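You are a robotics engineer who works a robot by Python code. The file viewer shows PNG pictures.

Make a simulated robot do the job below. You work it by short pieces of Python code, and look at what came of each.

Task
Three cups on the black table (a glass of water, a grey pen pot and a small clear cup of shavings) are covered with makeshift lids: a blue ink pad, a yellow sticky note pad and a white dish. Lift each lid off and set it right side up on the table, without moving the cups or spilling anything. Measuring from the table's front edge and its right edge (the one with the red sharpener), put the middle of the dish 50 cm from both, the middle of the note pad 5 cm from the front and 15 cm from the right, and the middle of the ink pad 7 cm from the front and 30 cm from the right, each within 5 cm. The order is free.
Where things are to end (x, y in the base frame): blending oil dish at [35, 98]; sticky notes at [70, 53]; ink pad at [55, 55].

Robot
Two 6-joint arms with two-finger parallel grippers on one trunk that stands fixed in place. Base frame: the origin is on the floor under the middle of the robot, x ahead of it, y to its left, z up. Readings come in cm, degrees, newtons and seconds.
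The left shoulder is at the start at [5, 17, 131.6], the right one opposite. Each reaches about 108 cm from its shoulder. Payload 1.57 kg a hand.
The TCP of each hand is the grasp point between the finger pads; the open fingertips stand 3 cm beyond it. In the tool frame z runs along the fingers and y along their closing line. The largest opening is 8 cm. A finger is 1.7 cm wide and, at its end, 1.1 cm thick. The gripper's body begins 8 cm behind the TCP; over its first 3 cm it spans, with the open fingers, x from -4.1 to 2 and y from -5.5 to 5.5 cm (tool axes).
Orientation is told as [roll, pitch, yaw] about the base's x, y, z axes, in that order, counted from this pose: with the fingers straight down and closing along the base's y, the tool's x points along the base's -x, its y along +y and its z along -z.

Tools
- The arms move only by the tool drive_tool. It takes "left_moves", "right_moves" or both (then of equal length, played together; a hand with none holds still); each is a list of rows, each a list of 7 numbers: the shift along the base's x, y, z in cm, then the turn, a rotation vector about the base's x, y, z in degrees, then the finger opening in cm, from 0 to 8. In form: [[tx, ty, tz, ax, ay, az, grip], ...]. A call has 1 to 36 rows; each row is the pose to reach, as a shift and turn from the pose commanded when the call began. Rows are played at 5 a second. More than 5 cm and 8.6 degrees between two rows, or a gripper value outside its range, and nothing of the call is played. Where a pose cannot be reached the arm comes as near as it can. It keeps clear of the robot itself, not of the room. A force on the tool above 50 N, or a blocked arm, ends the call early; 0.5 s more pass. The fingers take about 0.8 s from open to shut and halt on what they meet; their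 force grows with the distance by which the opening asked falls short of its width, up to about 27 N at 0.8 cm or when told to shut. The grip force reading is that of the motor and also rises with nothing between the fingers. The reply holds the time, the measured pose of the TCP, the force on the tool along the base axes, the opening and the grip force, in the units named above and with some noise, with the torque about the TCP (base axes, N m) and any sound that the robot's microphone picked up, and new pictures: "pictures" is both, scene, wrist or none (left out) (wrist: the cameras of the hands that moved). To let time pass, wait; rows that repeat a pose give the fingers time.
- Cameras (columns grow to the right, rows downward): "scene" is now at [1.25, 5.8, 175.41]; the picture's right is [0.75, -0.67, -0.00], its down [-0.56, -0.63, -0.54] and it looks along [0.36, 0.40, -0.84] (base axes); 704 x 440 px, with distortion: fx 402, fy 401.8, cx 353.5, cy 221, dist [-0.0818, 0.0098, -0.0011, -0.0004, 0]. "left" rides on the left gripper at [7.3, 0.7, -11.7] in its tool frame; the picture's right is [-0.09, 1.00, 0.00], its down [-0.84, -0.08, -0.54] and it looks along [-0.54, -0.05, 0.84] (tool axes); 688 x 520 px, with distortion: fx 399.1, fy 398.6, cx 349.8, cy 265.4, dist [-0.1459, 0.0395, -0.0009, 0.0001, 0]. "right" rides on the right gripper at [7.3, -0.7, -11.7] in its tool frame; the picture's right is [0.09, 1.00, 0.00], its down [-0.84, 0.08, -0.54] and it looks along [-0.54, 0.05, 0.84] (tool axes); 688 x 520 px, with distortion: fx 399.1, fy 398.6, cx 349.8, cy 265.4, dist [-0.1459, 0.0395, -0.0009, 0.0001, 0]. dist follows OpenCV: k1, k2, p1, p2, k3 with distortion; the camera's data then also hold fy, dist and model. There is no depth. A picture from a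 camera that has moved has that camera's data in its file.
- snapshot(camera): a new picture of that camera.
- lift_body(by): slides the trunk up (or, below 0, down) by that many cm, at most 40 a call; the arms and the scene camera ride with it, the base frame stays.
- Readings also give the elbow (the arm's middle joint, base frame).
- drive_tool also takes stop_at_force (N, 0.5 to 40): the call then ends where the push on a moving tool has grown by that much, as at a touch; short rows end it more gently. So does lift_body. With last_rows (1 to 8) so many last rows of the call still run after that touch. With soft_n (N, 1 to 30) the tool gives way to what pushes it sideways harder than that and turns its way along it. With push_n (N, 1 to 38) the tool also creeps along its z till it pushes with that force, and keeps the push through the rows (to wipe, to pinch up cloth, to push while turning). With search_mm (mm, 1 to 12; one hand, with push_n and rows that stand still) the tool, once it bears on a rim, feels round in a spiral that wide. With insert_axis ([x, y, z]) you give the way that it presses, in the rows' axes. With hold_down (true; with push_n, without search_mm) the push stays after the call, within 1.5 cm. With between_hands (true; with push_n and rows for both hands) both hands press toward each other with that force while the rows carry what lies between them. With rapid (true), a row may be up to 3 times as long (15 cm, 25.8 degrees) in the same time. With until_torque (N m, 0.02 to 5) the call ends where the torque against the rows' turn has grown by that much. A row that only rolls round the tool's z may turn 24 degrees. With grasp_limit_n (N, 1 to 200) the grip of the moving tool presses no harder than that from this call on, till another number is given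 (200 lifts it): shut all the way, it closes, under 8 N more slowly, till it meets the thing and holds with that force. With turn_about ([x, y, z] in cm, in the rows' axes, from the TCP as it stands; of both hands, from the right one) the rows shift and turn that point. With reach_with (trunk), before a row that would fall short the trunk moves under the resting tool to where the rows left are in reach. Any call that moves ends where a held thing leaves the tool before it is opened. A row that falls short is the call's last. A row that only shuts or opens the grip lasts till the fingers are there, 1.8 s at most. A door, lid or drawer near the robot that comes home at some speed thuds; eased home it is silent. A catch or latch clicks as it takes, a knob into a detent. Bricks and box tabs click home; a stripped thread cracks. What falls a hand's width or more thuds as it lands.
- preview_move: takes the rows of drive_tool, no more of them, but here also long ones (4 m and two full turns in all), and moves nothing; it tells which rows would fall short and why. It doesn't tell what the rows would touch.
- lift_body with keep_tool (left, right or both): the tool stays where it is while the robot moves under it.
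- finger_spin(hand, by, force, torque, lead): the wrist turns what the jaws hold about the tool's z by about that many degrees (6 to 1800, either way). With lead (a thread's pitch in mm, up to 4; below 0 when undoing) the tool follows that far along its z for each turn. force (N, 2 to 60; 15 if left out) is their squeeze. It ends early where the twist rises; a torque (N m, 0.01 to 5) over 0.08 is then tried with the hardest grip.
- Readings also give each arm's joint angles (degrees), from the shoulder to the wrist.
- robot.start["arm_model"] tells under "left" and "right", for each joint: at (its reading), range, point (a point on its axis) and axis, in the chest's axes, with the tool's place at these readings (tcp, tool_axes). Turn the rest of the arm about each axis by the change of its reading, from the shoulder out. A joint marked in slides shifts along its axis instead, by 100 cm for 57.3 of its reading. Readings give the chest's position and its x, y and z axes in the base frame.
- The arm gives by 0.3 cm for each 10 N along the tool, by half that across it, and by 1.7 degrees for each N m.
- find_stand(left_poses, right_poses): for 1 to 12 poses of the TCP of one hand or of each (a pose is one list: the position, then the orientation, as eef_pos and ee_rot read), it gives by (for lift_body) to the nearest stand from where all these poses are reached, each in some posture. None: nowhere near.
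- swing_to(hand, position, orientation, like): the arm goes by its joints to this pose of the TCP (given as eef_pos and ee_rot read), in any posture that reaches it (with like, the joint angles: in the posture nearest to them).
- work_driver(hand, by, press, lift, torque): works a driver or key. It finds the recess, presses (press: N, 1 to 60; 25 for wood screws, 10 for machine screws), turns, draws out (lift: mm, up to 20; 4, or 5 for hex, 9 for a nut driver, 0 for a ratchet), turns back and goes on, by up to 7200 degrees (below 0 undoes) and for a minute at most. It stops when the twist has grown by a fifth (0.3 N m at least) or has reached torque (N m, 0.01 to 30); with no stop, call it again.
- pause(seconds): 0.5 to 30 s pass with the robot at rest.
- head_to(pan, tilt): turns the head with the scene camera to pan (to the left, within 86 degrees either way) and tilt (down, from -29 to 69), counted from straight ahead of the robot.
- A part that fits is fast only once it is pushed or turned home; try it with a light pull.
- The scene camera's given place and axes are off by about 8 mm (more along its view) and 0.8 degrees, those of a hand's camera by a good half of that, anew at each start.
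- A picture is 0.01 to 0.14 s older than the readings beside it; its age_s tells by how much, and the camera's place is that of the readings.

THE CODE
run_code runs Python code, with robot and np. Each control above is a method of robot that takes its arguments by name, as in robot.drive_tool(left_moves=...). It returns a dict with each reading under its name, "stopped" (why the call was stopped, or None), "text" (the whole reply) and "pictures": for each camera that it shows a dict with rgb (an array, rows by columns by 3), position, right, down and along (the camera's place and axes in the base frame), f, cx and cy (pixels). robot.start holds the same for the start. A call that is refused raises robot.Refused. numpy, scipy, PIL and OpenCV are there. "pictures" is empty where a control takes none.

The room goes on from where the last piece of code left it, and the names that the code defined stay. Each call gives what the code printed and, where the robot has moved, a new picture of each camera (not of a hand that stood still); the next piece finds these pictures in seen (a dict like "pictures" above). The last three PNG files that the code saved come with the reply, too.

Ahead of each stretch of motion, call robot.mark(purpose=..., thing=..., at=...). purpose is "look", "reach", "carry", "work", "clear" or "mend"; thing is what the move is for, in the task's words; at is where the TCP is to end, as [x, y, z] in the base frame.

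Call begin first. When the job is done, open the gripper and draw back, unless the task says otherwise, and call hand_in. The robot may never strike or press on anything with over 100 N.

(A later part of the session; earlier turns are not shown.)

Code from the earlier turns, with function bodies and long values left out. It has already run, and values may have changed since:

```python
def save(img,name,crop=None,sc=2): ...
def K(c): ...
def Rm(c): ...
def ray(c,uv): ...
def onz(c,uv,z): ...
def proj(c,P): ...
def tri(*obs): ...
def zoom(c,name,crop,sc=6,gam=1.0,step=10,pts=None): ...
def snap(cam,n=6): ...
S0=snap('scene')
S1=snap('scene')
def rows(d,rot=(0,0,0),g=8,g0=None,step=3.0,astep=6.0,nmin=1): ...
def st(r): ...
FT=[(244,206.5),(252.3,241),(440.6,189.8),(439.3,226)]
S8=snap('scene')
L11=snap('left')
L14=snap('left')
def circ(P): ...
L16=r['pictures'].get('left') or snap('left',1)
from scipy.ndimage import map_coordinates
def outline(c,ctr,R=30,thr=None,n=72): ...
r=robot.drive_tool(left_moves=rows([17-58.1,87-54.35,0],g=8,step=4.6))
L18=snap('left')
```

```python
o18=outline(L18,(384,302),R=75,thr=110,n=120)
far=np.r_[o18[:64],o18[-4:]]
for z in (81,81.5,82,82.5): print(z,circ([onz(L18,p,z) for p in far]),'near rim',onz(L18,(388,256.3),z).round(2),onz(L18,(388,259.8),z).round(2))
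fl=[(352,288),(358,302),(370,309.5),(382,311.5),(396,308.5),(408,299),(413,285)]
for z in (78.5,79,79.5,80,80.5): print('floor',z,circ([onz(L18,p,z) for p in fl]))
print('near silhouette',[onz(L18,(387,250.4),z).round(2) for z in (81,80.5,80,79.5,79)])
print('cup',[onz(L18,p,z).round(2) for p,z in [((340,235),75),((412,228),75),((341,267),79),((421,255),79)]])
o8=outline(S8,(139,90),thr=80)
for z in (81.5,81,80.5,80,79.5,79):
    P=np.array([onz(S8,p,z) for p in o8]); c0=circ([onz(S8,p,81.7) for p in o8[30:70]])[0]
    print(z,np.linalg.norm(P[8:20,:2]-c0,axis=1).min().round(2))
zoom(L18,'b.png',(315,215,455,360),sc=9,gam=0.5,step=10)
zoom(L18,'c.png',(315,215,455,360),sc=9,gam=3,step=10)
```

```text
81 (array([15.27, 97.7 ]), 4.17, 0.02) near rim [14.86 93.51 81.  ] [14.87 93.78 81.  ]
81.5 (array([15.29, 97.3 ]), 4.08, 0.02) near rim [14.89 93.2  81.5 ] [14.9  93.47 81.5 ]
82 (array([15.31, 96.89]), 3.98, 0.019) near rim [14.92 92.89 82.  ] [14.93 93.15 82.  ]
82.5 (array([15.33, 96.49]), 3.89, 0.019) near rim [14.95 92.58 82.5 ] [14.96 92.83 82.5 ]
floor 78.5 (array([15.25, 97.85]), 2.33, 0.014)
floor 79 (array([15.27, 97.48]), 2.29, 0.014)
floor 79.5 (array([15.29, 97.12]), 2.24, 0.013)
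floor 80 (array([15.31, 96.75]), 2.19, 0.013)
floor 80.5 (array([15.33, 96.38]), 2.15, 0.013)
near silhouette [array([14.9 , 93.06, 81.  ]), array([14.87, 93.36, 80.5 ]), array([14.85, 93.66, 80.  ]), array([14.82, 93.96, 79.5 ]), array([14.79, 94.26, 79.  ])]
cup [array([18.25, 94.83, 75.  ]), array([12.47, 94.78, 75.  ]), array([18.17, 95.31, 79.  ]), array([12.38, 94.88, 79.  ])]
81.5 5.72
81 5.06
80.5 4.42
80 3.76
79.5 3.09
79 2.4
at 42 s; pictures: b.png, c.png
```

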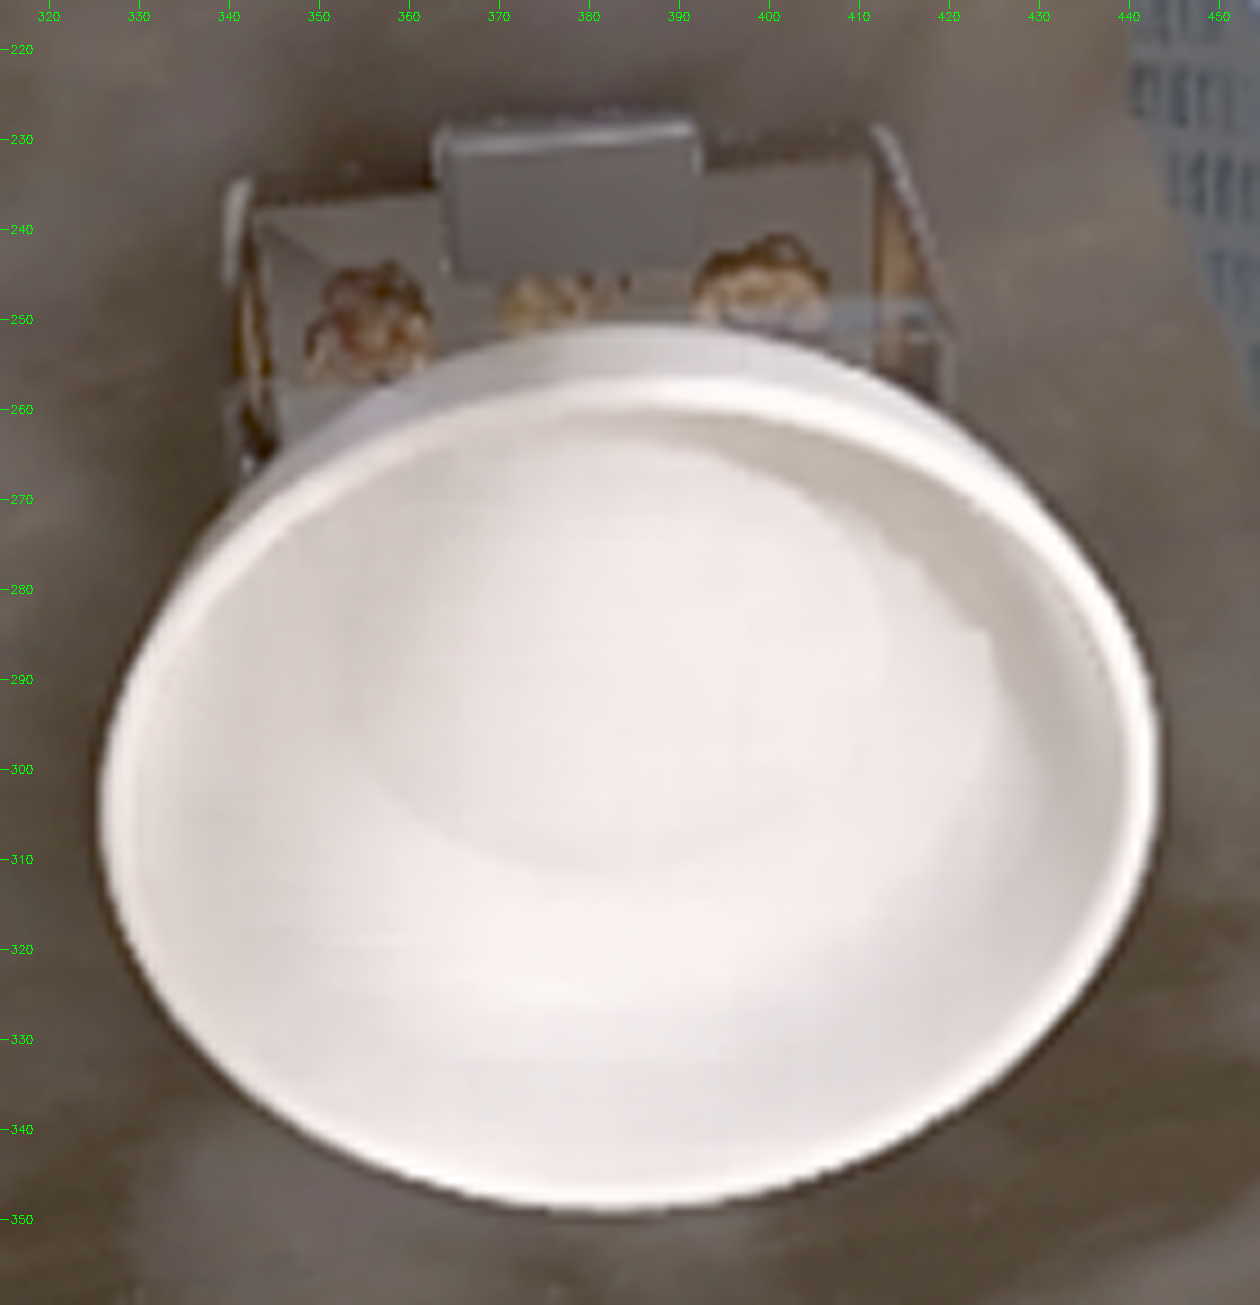

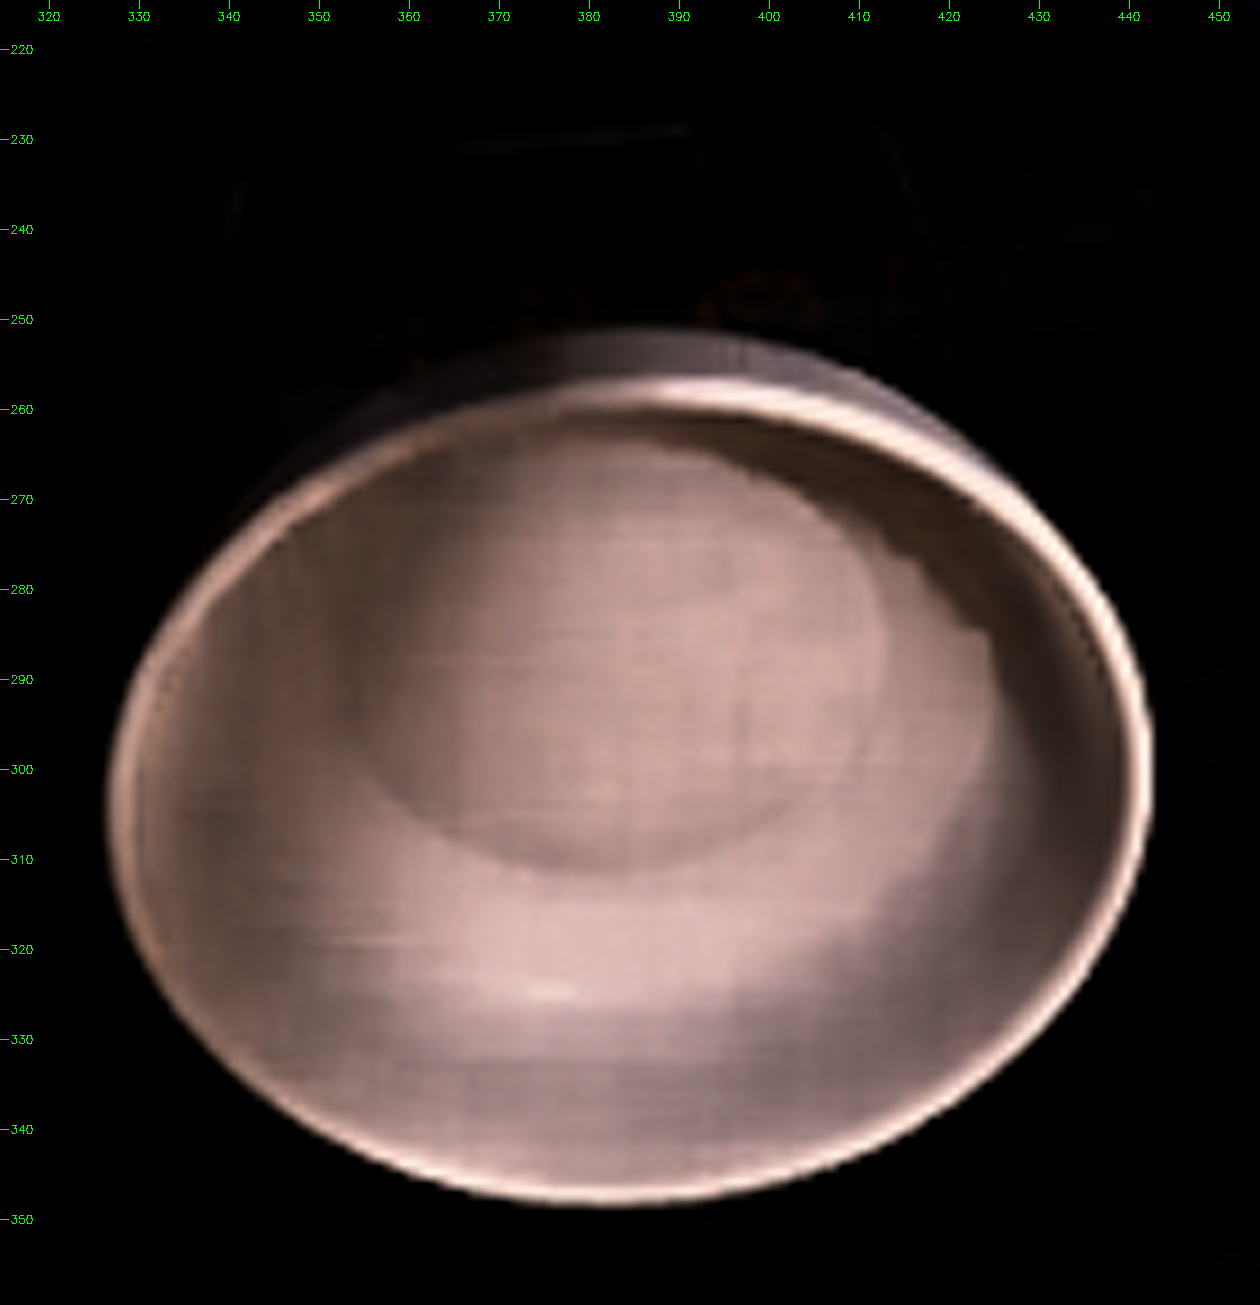

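```python
tipw=np.mean([onz(L11,p,L11['position'][2]-14.9) for p in FT],0)
Tcam=Rm(L11)@(tipw-L11['position'])
def tip(c): return c['position']+Rm(c).T@Tcam
print(Tcam,tip(L18))
th=13
t0=tip(L18)
# tips swing by +3 sin(th) in x when the hand leans
d=np.array([11.62-t0[0]-3.1*np.sin(np.radians(th)),97.3-t0[1],0])
mv=rows(d,rot=(0,-th,0),g=2.4,g0=8)
for m in mv: m[2]=float(22*(1-np.cos(np.radians(m[4]))))
print(d,robot.preview_move(left_moves=mv)['text'])
r=robot.drive_tool(left_moves=mv);st(r)
L19=snap('left')
print(L19['position'],tip(L19),proj(L19,[15.29,97.3,81.5]))
```

```text
[-0.28412222 -2.03875732 16.40835105] [17.04133673 86.82988711 88.33024671]
[-6.118685   10.47011289  0.        ] every row is in reach
{'stopped': None, 't': 43.6, 'left_eef_pos': [10.98, 97.41, 91.94], 'left_ee_rot': [-12.4, 0.1, 89.6], 'left_wrist_force': [0.7, -0.3, -0.4], 'left_torque': [0.03, 0.02, 0.0], 'left_width': 4.01, 'left_finger_force': 0.1, 'left_joint angles': [89.2, 0.0, 11.1, 12.1, 12.6, -89.9, 0.4], 'chest position': [0.12, 0.17, 113.57], 'trunk travel left (down, up)': [-64.2, 32.8]}
  > left joints allow a turn about the tool's z of: [170.0, -170.0]
[  7.63166667  90.26666667 103.36333333] [11.90684812 97.37445164 89.05763809] [[317.4681158  157.69085625]]
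at 44 s; pictures: scene, left
```

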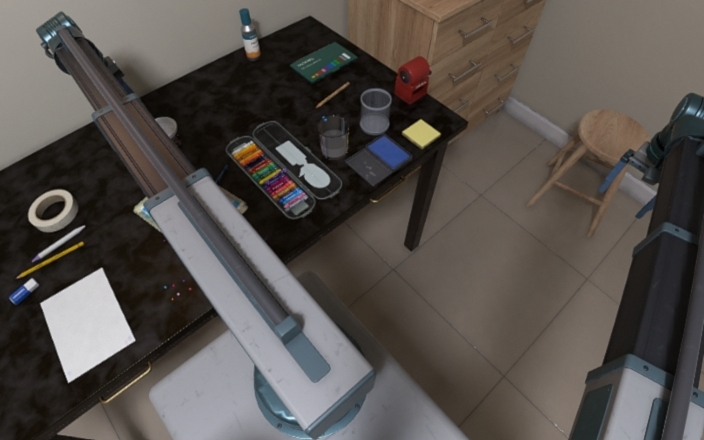

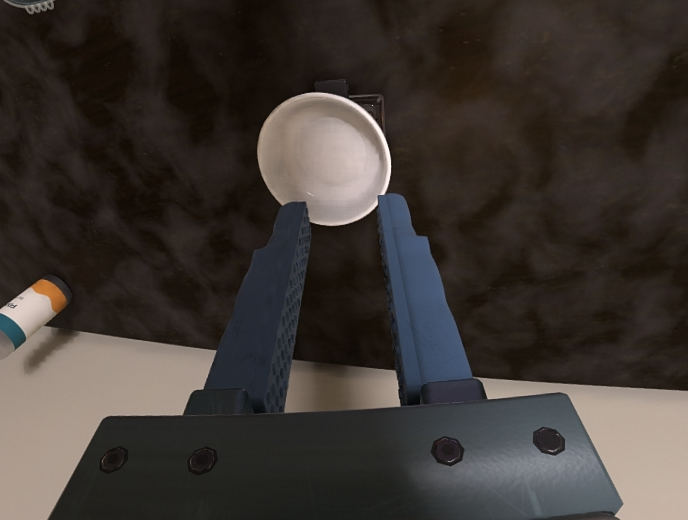

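```python
L19=snap('left')
rr=robot.snapshot(camera='left');print(rr['text'])
o19=outline(L19,(324,158),R=80,thr=85,n=120)
ang=np.degrees(np.linspace(0,2*np.pi,120,endpoint=False))
ok=~(((ang>28)&(ang<52))|((ang>98)&(ang<142)))
for z in (80.5,81,81.5,82): print(z,circ([onz(L18,p,z) for p in far]),circ([onz(L19,p,z) for p in o19[ok]]))
print(tip(L19))
zoom(L19,'b.png',(240,65,420,250),sc=7,gam=0.8,step=10,pts=o19[ok])
```

```text
taken
80.5 (array([15.25, 98.1 ]), 4.27, 0.021) (array([15.42, 98.02]), 4.33, 0.015)
81 (array([15.27, 97.7 ]), 4.17, 0.02) (array([15.25, 97.85]), 4.23, 0.014)
81.5 (array([15.29, 97.3 ]), 4.08, 0.02) (array([15.08, 97.68]), 4.14, 0.014)
82 (array([15.31, 96.89]), 3.98, 0.019) (array([14.91, 97.51]), 4.05, 0.014)
[11.90291047 97.37744346 89.06437722]
at 44 s; pictures: b.png
```

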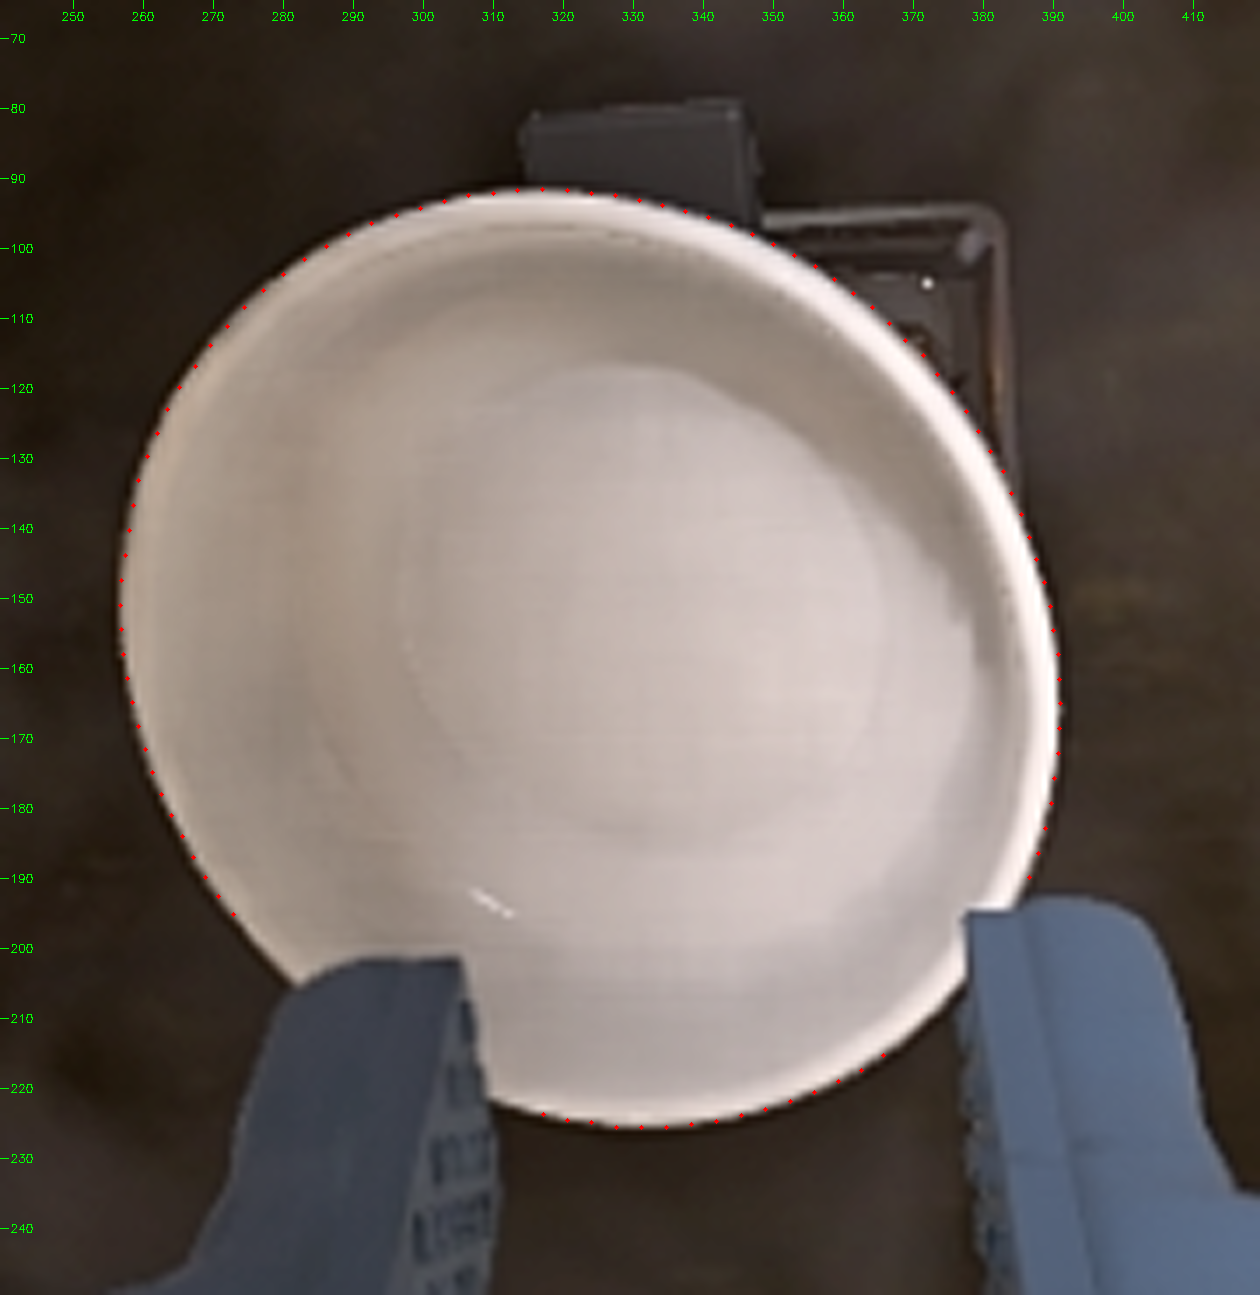

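```python
r=robot.drive_tool(left_moves=[[-0.4,0.5,0,0,0,0,2.4]]);st(r)
r=robot.lift_body(by=-8.2);st(r)
L20=snap('left')
print(tip(L20),proj(L20,[15.3,97.88,80.85]))
zoom(L20,'b.png',(130,90,420,320),sc=5,gam=0.9,step=10)
```

```text
{'stopped': None, 't': 44.7, 'left_eef_pos': [10.57, 98.0, 92.1], 'left_ee_rot': [-12.8, 0.0, 89.6], 'left_wrist_force': [-0.8, -0.1, 0.1], 'left_torque': [0.0, 0.04, -0.02], 'left_width': 2.39, 'left_finger_force': 0.0, 'left_joint angles': [89.5, 0.0, 11.2, 12.2, 12.8, -89.9, 0.0], 'chest position': [0.12, 0.17, 113.57], 'trunk travel left (down, up)': [-64.2, 32.8]}
  > left joints allow a turn about the tool's z of: [170.0, -170.0]
{'stopped': None, 't': 46.2, 'left_eef_pos': [10.59, 97.93, 83.85], 'left_ee_rot': [-12.8, 0.0, 89.6], 'left_wrist_force': [0.0, -0.1, 0.5], 'left_torque': [-0.03, -0.01, -0.02], 'left_width': 2.39, 'left_finger_force': 0.1, 'left_joint angles': [89.5, 0.0, 11.2, 12.2, 12.9, -89.9, 0.0], 'chest position': [0.12, 0.19, 105.44], 'trunk travel left (down, up)': [-56.0, 41.0]}
[11.49735478 97.85428888 80.89762858] [[259.62429246 215.39884148]]
at 46 s; pictures: scene, right, left, b.png
```

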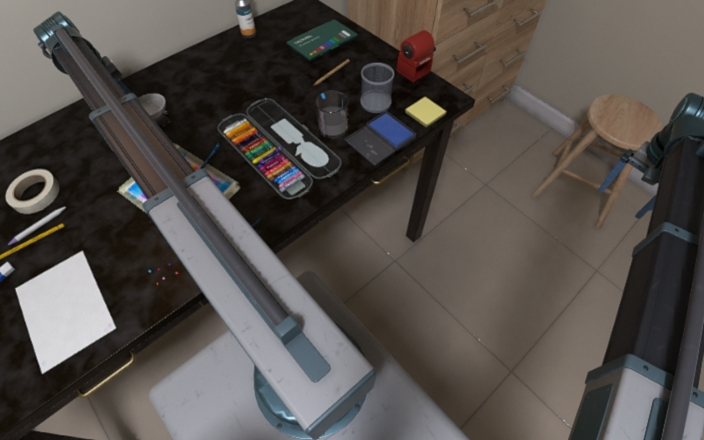

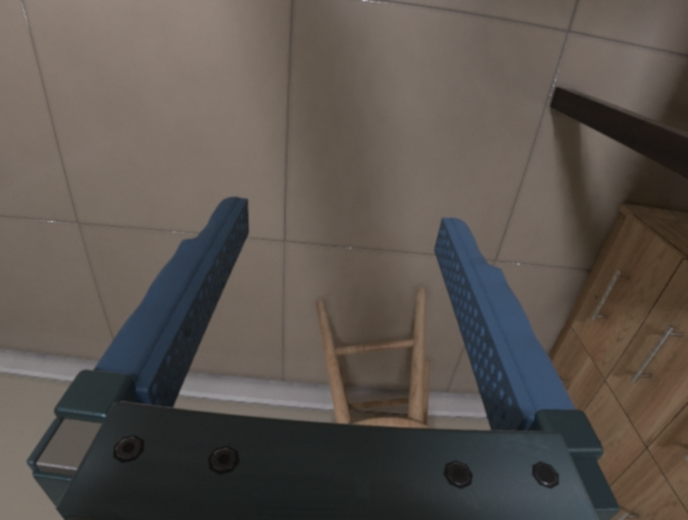

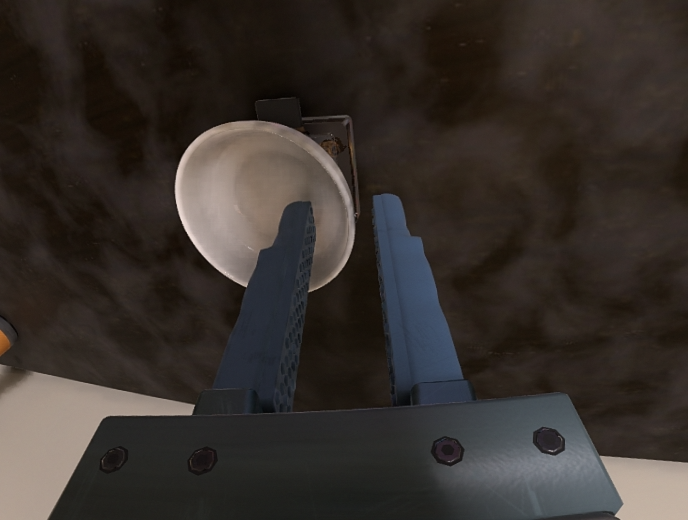

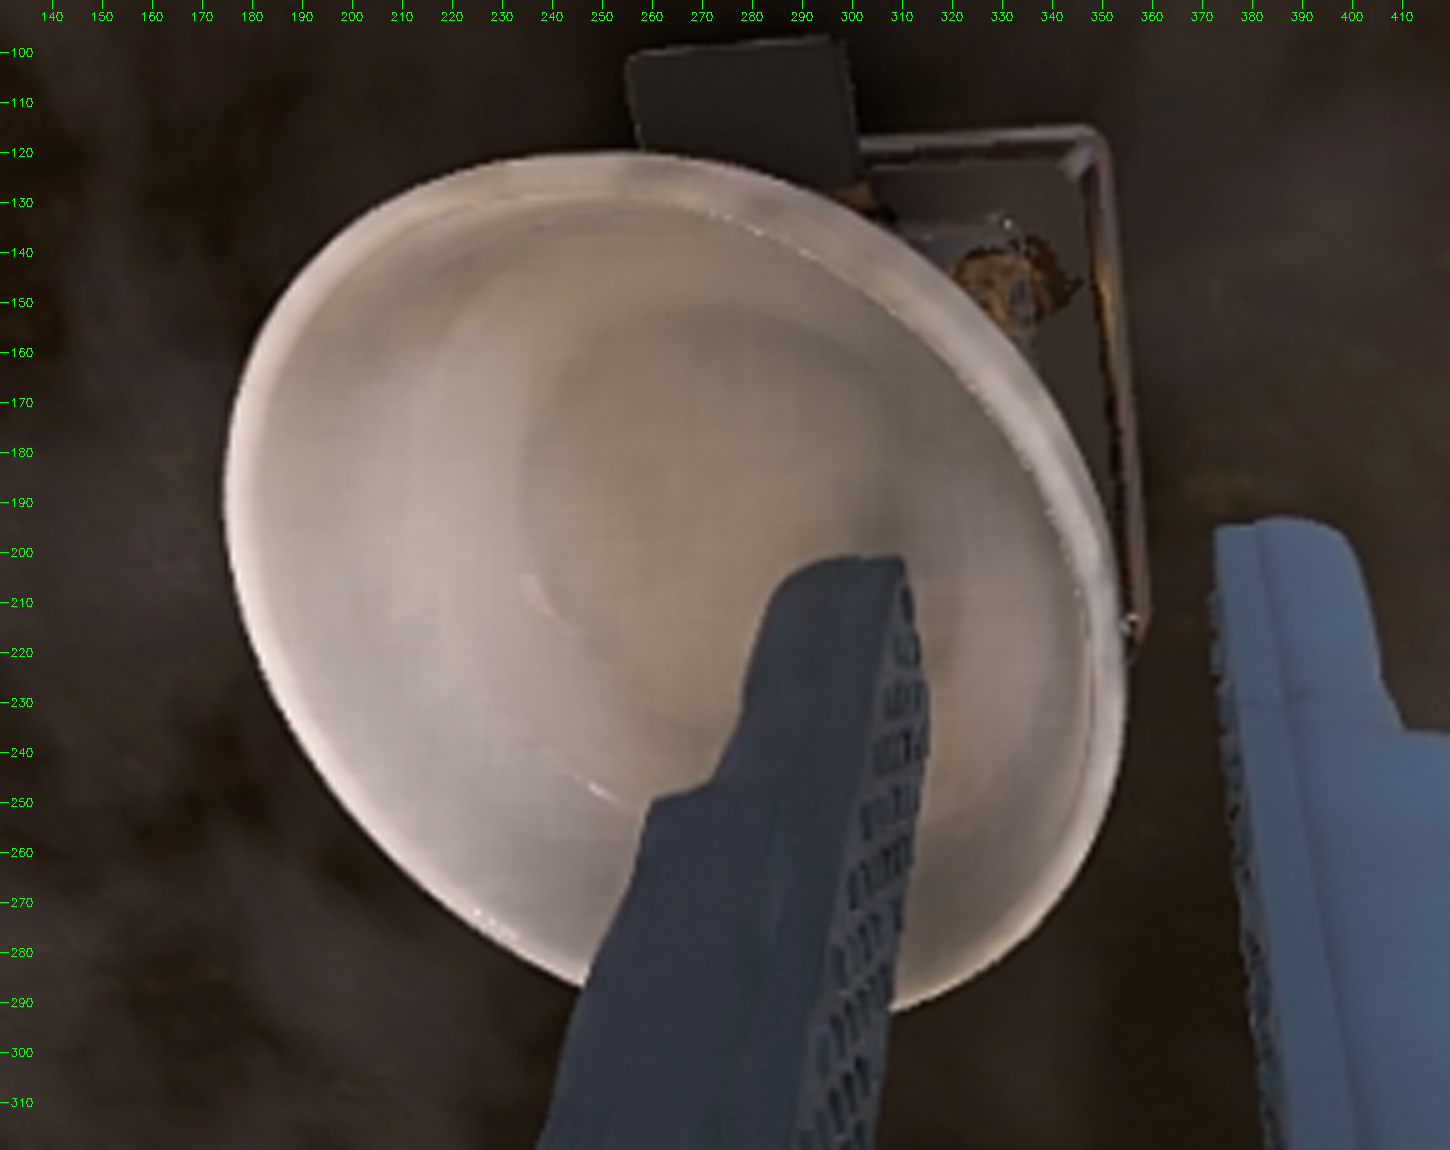

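```python
o20=outline(L20,(255,200),R=125,thr=85,n=120)
ok2=(ang>100)&(ang<225)
pts=list(o20[ok2])+[(312,291),(330,282.5),(345,265),(353,245)]
inner=[(225,131),(250,128.5),(280,135.5),(308,151.5),(327,171),(340,192),(345.3,208),(347.5,225)]
for z in (80.5,80.75,81,81.25): print(z,circ([onz(L19,p,z) for p in o19[ok]]),circ([onz(L20,p,z) for p in pts]),circ([onz(L20,p,z) for p in inner]))
for p in [(355,225),(352,204),(340,170),(300,130)]:
    print(p,[(z,round(float(np.linalg.norm(onz(L20,p,z)[:2]-circ([onz(L20,q,80.85) for q in pts])[0])),2)) for z in (80.85,80.35,79.85)])
```

```text
80.5 (array([15.42, 98.02]), 4.33, 0.015) (array([15.48, 98.15]), 4.4, 0.013) (array([15.5 , 98.19]), 4.06, 0.008)
80.75 (array([15.34, 97.94]), 4.28, 0.015) (array([15.34, 98.03]), 4.33, 0.013) (array([15.36, 98.07]), 3.99, 0.007)
81 (array([15.25, 97.85]), 4.23, 0.014) (array([15.2, 97.9]), 4.25, 0.013) (array([15.22, 97.94]), 3.92, 0.007)
81.25 (array([15.17, 97.77]), 4.19, 0.014) (array([15.06, 97.77]), 4.18, 0.013) (array([15.08, 97.81]), 3.85, 0.007)
(355, 225) [(80.85, 4.26), (80.35, 4.16), (79.85, 4.07)]
(352, 204) [(80.85, 4.27), (80.35, 4.11), (79.85, 3.95)]
(340, 170) [(80.85, 4.41), (80.35, 4.2), (79.85, 3.98)]
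(300, 130) [(80.85, 4.48), (80.35, 4.27), (79.85, 4.06)]
at 46 s; pictures: none, as the robot has not moved
```

```python
r=robot.lift_body(by=-0.85,stop_at_force=2.5);st(r)
if not r['stopped']:
    r=robot.drive_tool(left_moves=[[0,0,0,0,0,0,g] for g in (1.9,1.4,0.9,0.5,0)],grasp_limit_n=20);st(r)
L21=snap('left')
print(tip(L21))
zoom(L21,'b.png',(130,90,420,330),sc=5,gam=0.9,step=10)
```

```text
{'stopped': None, 't': 47.3, 'left_eef_pos': [10.51, 97.91, 82.97], 'left_ee_rot': [-12.8, 0.0, 89.6], 'left_wrist_force': [-0.4, 0.7, -0.4], 'left_torque': [0.02, -0.03, -0.02], 'left_width': 2.39, 'left_finger_force': 0.1, 'left_joint angles': [89.5, 0.0, 11.2, 12.2, 12.8, -89.9, 0.0], 'chest position': [0.05, 0.27, 104.5], 'trunk travel left (down, up)': [-55.2, 41.8]}
{'stopped': None, 't': 50.0, 'left_eef_pos': [10.69, 97.89, 83.02], 'left_ee_rot': [-12.9, -0.1, 89.6], 'left_wrist_force': [-0.7, 0.6, 4.0], 'left_torque': [0.0, -0.2, 0.07], 'left_width': 0.44, 'left_finger_force': 24.5, 'left_joint angles': [89.5, 0.0, 11.2, 12.2, 12.9, -89.8, 0.1], 'chest position': [0.05, 0.23, 104.53], 'trunk travel left (down, up)': [-55.2, 41.8]}
  > left joints allow a turn about the tool's z of: [170.0, -170.0]
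[11.64329585 97.83239234 80.14414803]
at 50 s; pictures: scene, right, left, b.png
```

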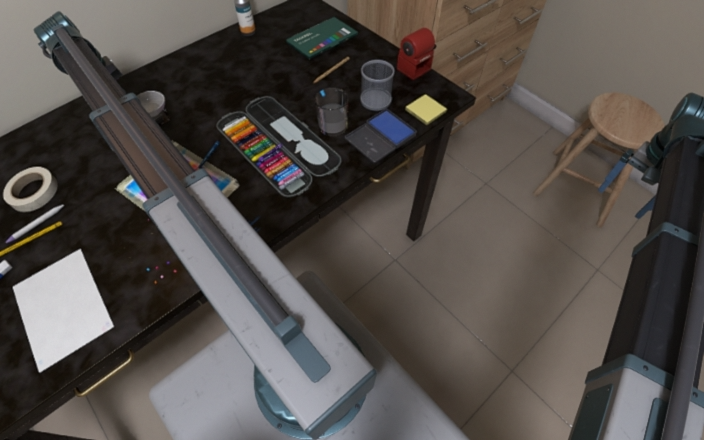

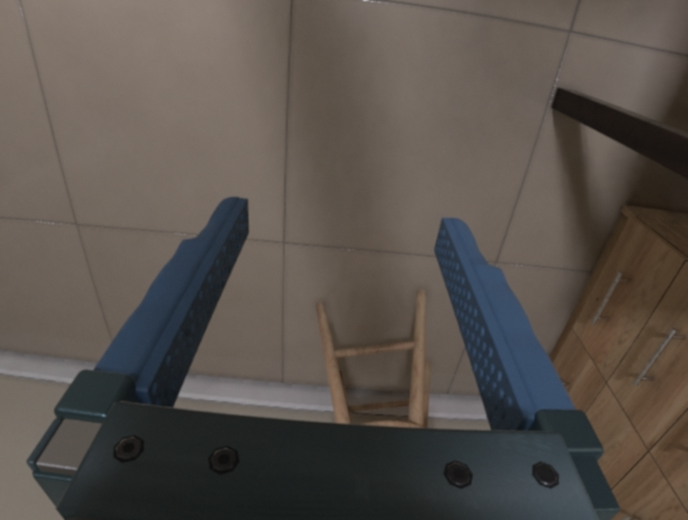

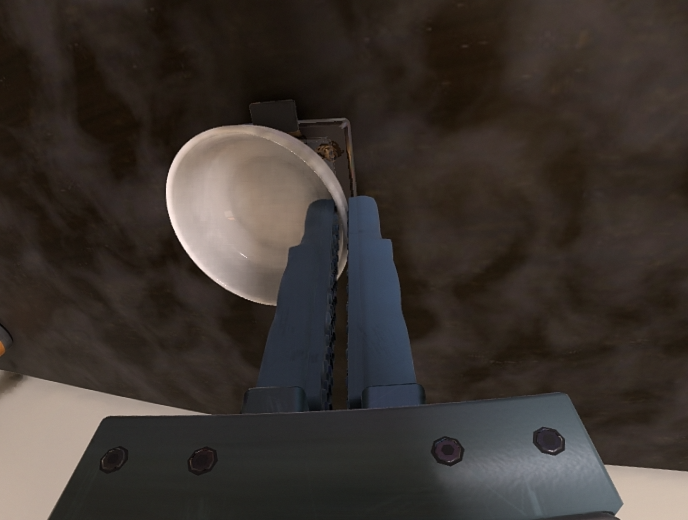

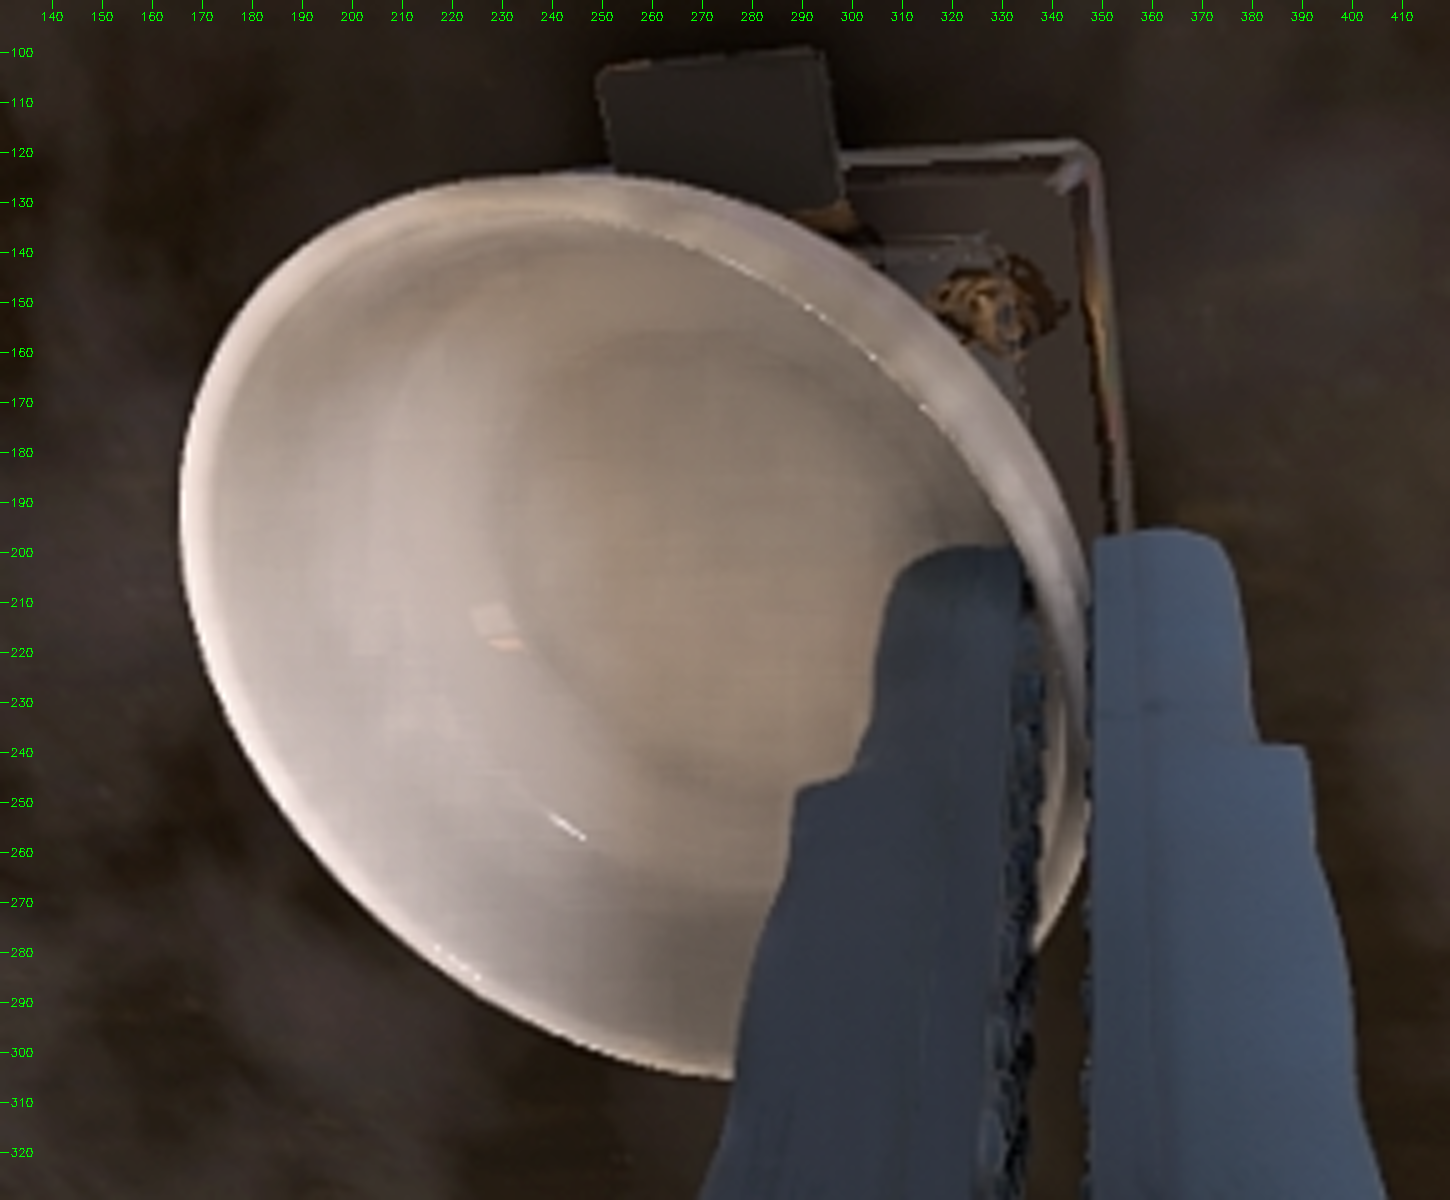

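```python
robot.mark(purpose="carry",thing="white dish",at=[30.3,98,79.5])
r=robot.lift_body(by=3.0);st(r)
L22=snap('left');S22=snap('scene',3)
print(tip(L22))
zoom(L22,'b.png',(130,70,420,330),sc=5,gam=0.9,step=10)
```

```text
{'stopped': None, 't': 51.0, 'left_eef_pos': [10.69, 97.92, 86.03], 'left_ee_rot': [-12.8, 0.0, 89.6], 'left_wrist_force': [0.0, -0.6, -0.7], 'left_torque': [0.01, 0.04, 0.03], 'left_width': 0.42, 'left_finger_force': 17.2, 'left_joint angles': [89.5, 0.0, 11.2, 12.2, 12.8, -89.9, 0.1], 'chest position': [0.13, 0.18, 107.57], 'trunk travel left (down, up)': [-58.2, 38.8]}
[11.51001941 97.76342948 82.91103632]
at 51 s; pictures: scene, right, left, b.png
```

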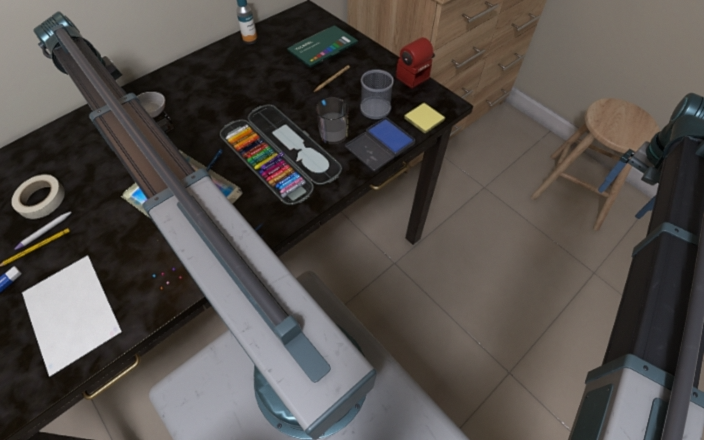

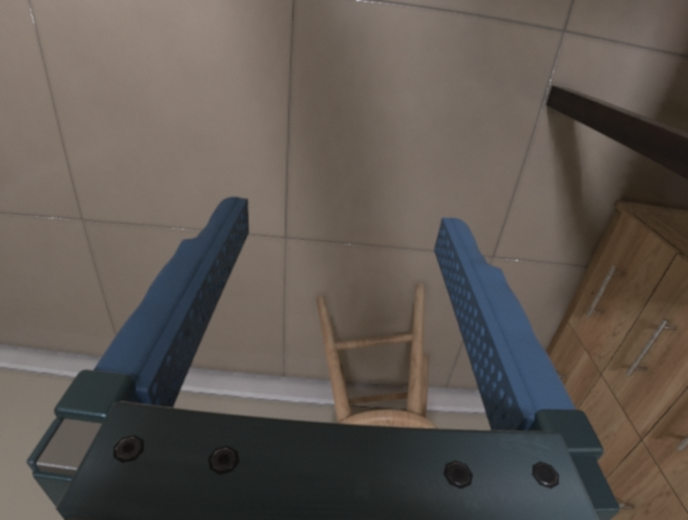

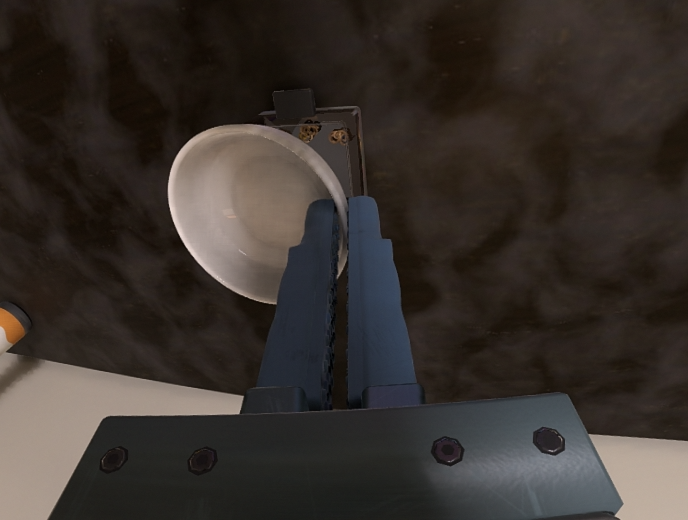

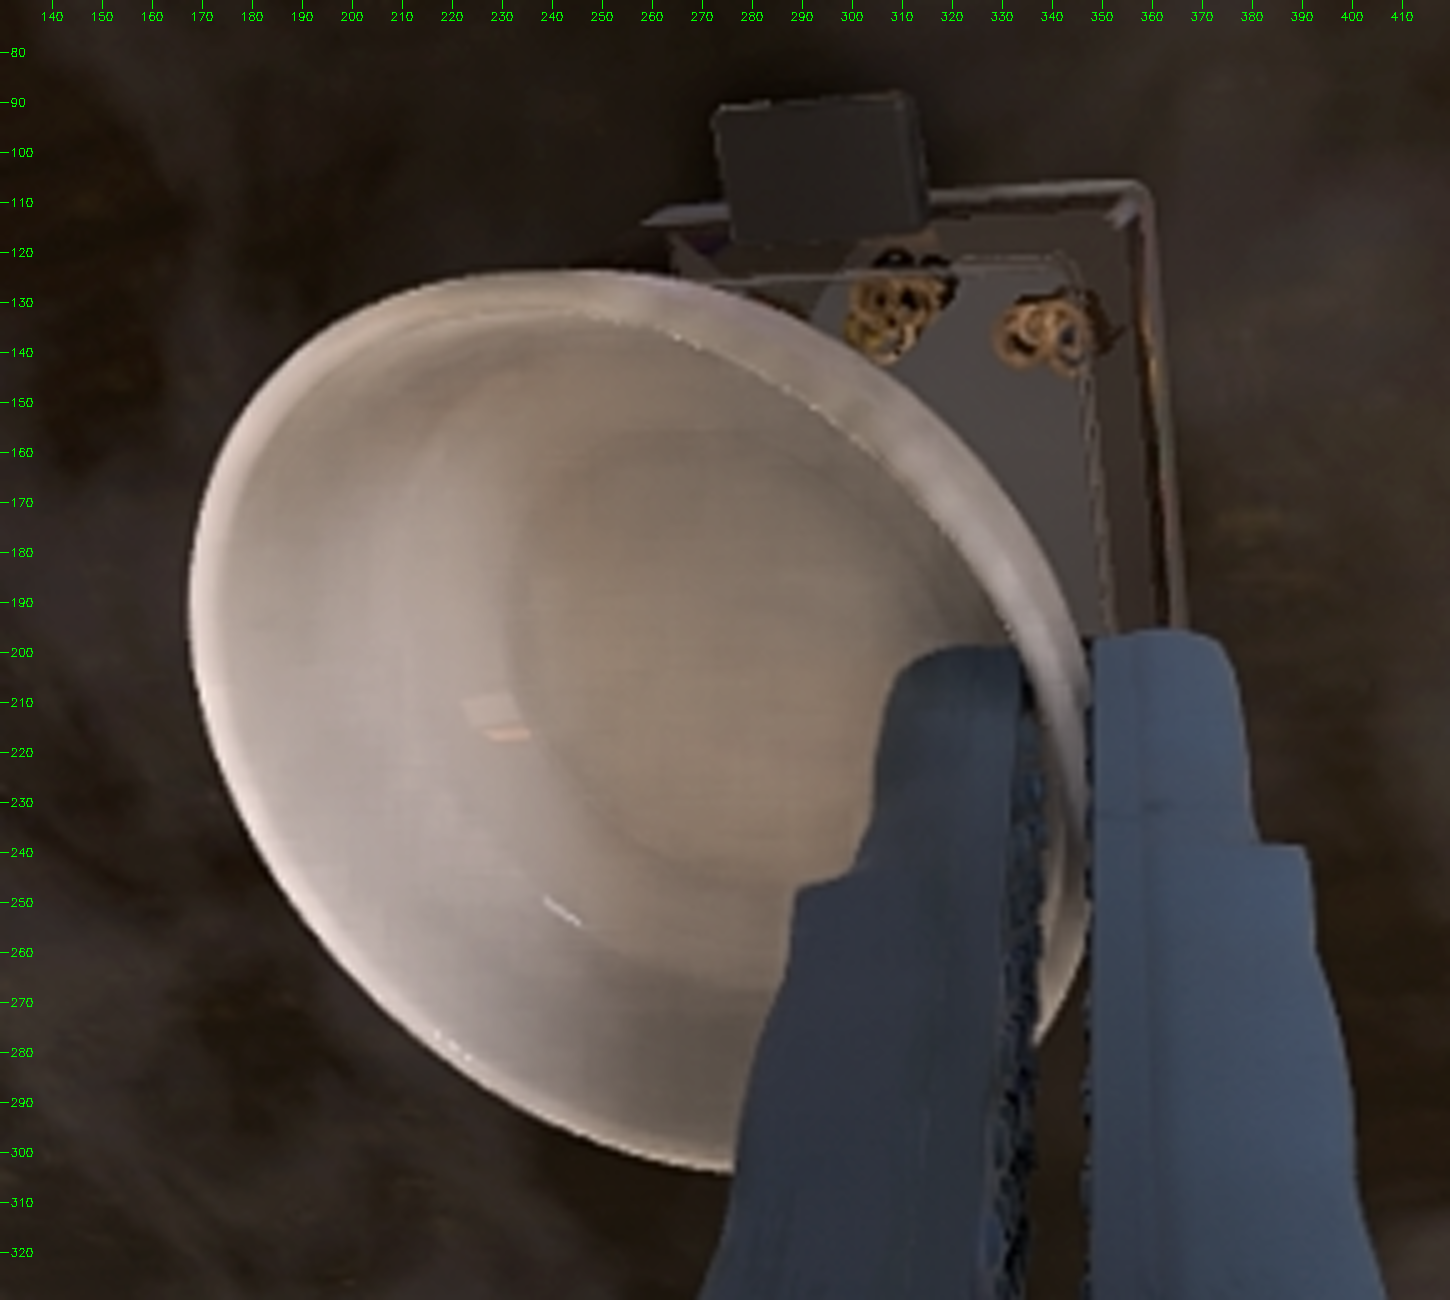

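```python
mv=rows([19.7,0.1,0.1],rot=(0,-1.2,0),g=0,step=2.6)
pv=robot.preview_move(left_moves=mv)['text'];print(pv)
r=robot.drive_tool(left_moves=mv);st(r)
L23=snap('left',2)
if not r['stopped']:
    r=robot.lift_body(by=-4.6);st(r)
    r=robot.lift_body(by=-3.0,stop_at_force=3);st(r)
L24=snap('left',3)
save(L23['rgb'],'a.png',sc=1)
```

```text
every row is in reach
{'stopped': None, 't': 54.0, 'left_eef_pos': [30.44, 98.15, 86.03], 'left_ee_rot': [-13.9, 0.0, 89.7], 'left_wrist_force': [-0.1, 0.3, -1.0], 'left_torque': [-0.05, 0.07, 0.0], 'left_width': 0.42, 'left_finger_force': 16.5, 'left_joint angles': [76.1, 0.0, 12.0, 12.9, 13.6, -86.7, 13.2], 'chest position': [0.15, 0.18, 107.57], 'trunk travel left (down, up)': [-58.2, 38.8]}
  > left joints allow a turn about the tool's z of: [180.0, -150.0]
{'stopped': None, 't': 55.2, 'left_eef_pos': [30.52, 98.19, 81.41], 'left_ee_rot': [-13.9, 0.0, 89.7], 'left_wrist_force': [-0.2, 0.3, -1.9], 'left_torque': [-0.02, 0.01, 0.0], 'left_width': 0.42, 'left_finger_force': 16.1, 'left_joint angles': [76.1, 0.0, 12.0, 12.9, 13.5, -86.7, 13.2], 'chest position': [0.18, 0.13, 103.13], 'trunk travel left (down, up)': [-53.6, 43.4]}
{'stopped': 'the force on the tool changed by as much as was asked; the commanded pose is now the measured one', 't': 57.0, 'left_eef_pos': [30.5, 98.31, 79.83], 'left_ee_rot': [-13.9, 0.0, 89.7], 'left_wrist_force': [-0.3, 1.0, -0.6], 'left_torque': [-0.06, 0.07, -0.02], 'left_width': 0.42, 'left_finger_force': 16.7, 'left_joint angles': [76.0, 0.0, 12.0, 12.9, 13.5, -86.7, 13.3], 'chest position': [0.12, 0.25, 101.45], 'trunk travel left (down, up)': [-52.0, 45.0]}
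  > stopped: the force on the tool changed by as much as was asked; the commanded pose is now the measured one
at 57 s; pictures: scene, right, left, a.png
```

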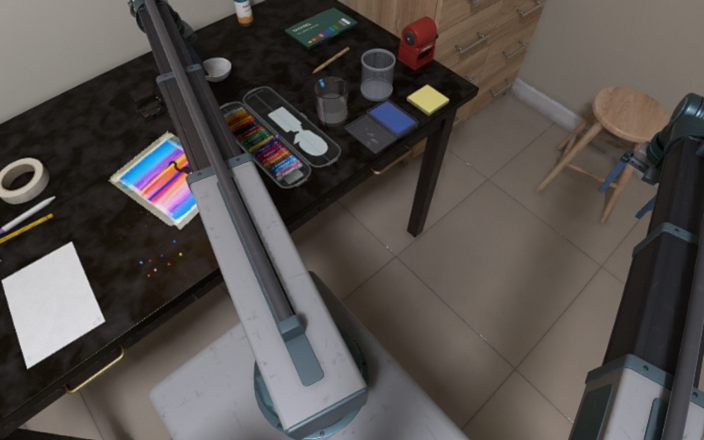

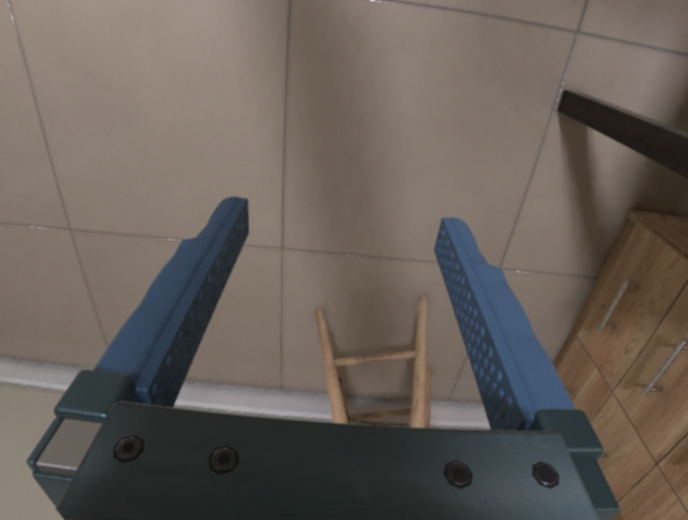

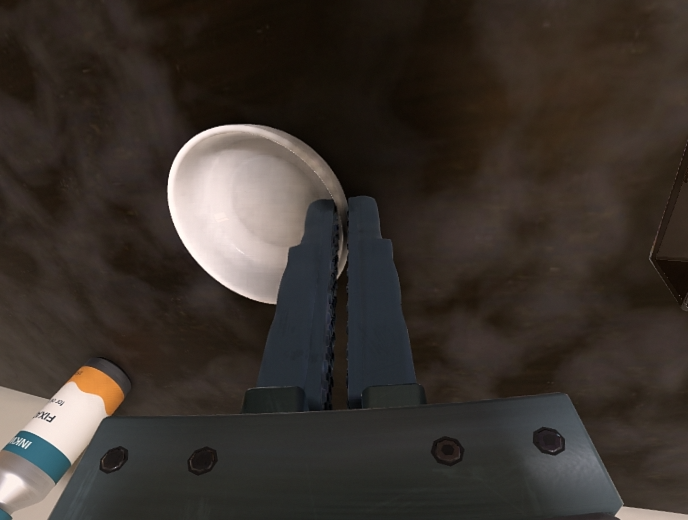

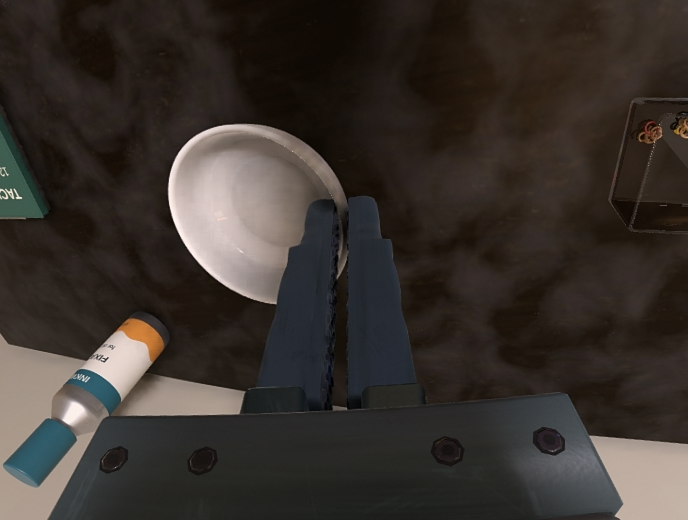

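```python
robot.mark(purpose="clear",thing="white dish",at=[24,76,97])
r=robot.drive_tool(left_moves=[[0,0,0,0,0,0,g] for g in (0.8,1.5,2.3)]);st(r)
r=robot.lift_body(by=18);st(r)
L25=snap('left',3)
```

```text
{'stopped': None, 't': 58.0, 'left_eef_pos': [30.52, 98.31, 79.83], 'left_ee_rot': [-13.9, 0.1, 89.7], 'left_wrist_force': [0.5, 0.6, -0.2], 'left_torque': [0.02, 0.04, 0.02], 'left_width': 2.35, 'left_finger_force': 0.1, 'left_joint angles': [76.0, 0.0, 12.0, 12.9, 13.6, -86.8, 13.3], 'chest position': [0.12, 0.25, 101.45], 'trunk travel left (down, up)': [-52.0, 45.0]}
  > left joints allow a turn about the tool's z of: [180.0, -160.0]
{'stopped': None, 't': 60.6, 'left_eef_pos': [30.45, 98.17, 97.9], 'left_ee_rot': [-13.8, 0.1, 89.7], 'left_wrist_force': [-0.2, -0.6, 0.1], 'left_torque': [0.02, 0.01, -0.01], 'left_width': 2.35, 'left_finger_force': 0.1, 'left_joint angles': [76.0, 0.0, 12.0, 12.9, 13.5, -86.8, 13.3], 'chest position': [0.16, 0.24, 119.45], 'trunk travel left (down, up)': [-70.0, 27.0]}
at 61 s; pictures: scene, right, left
```

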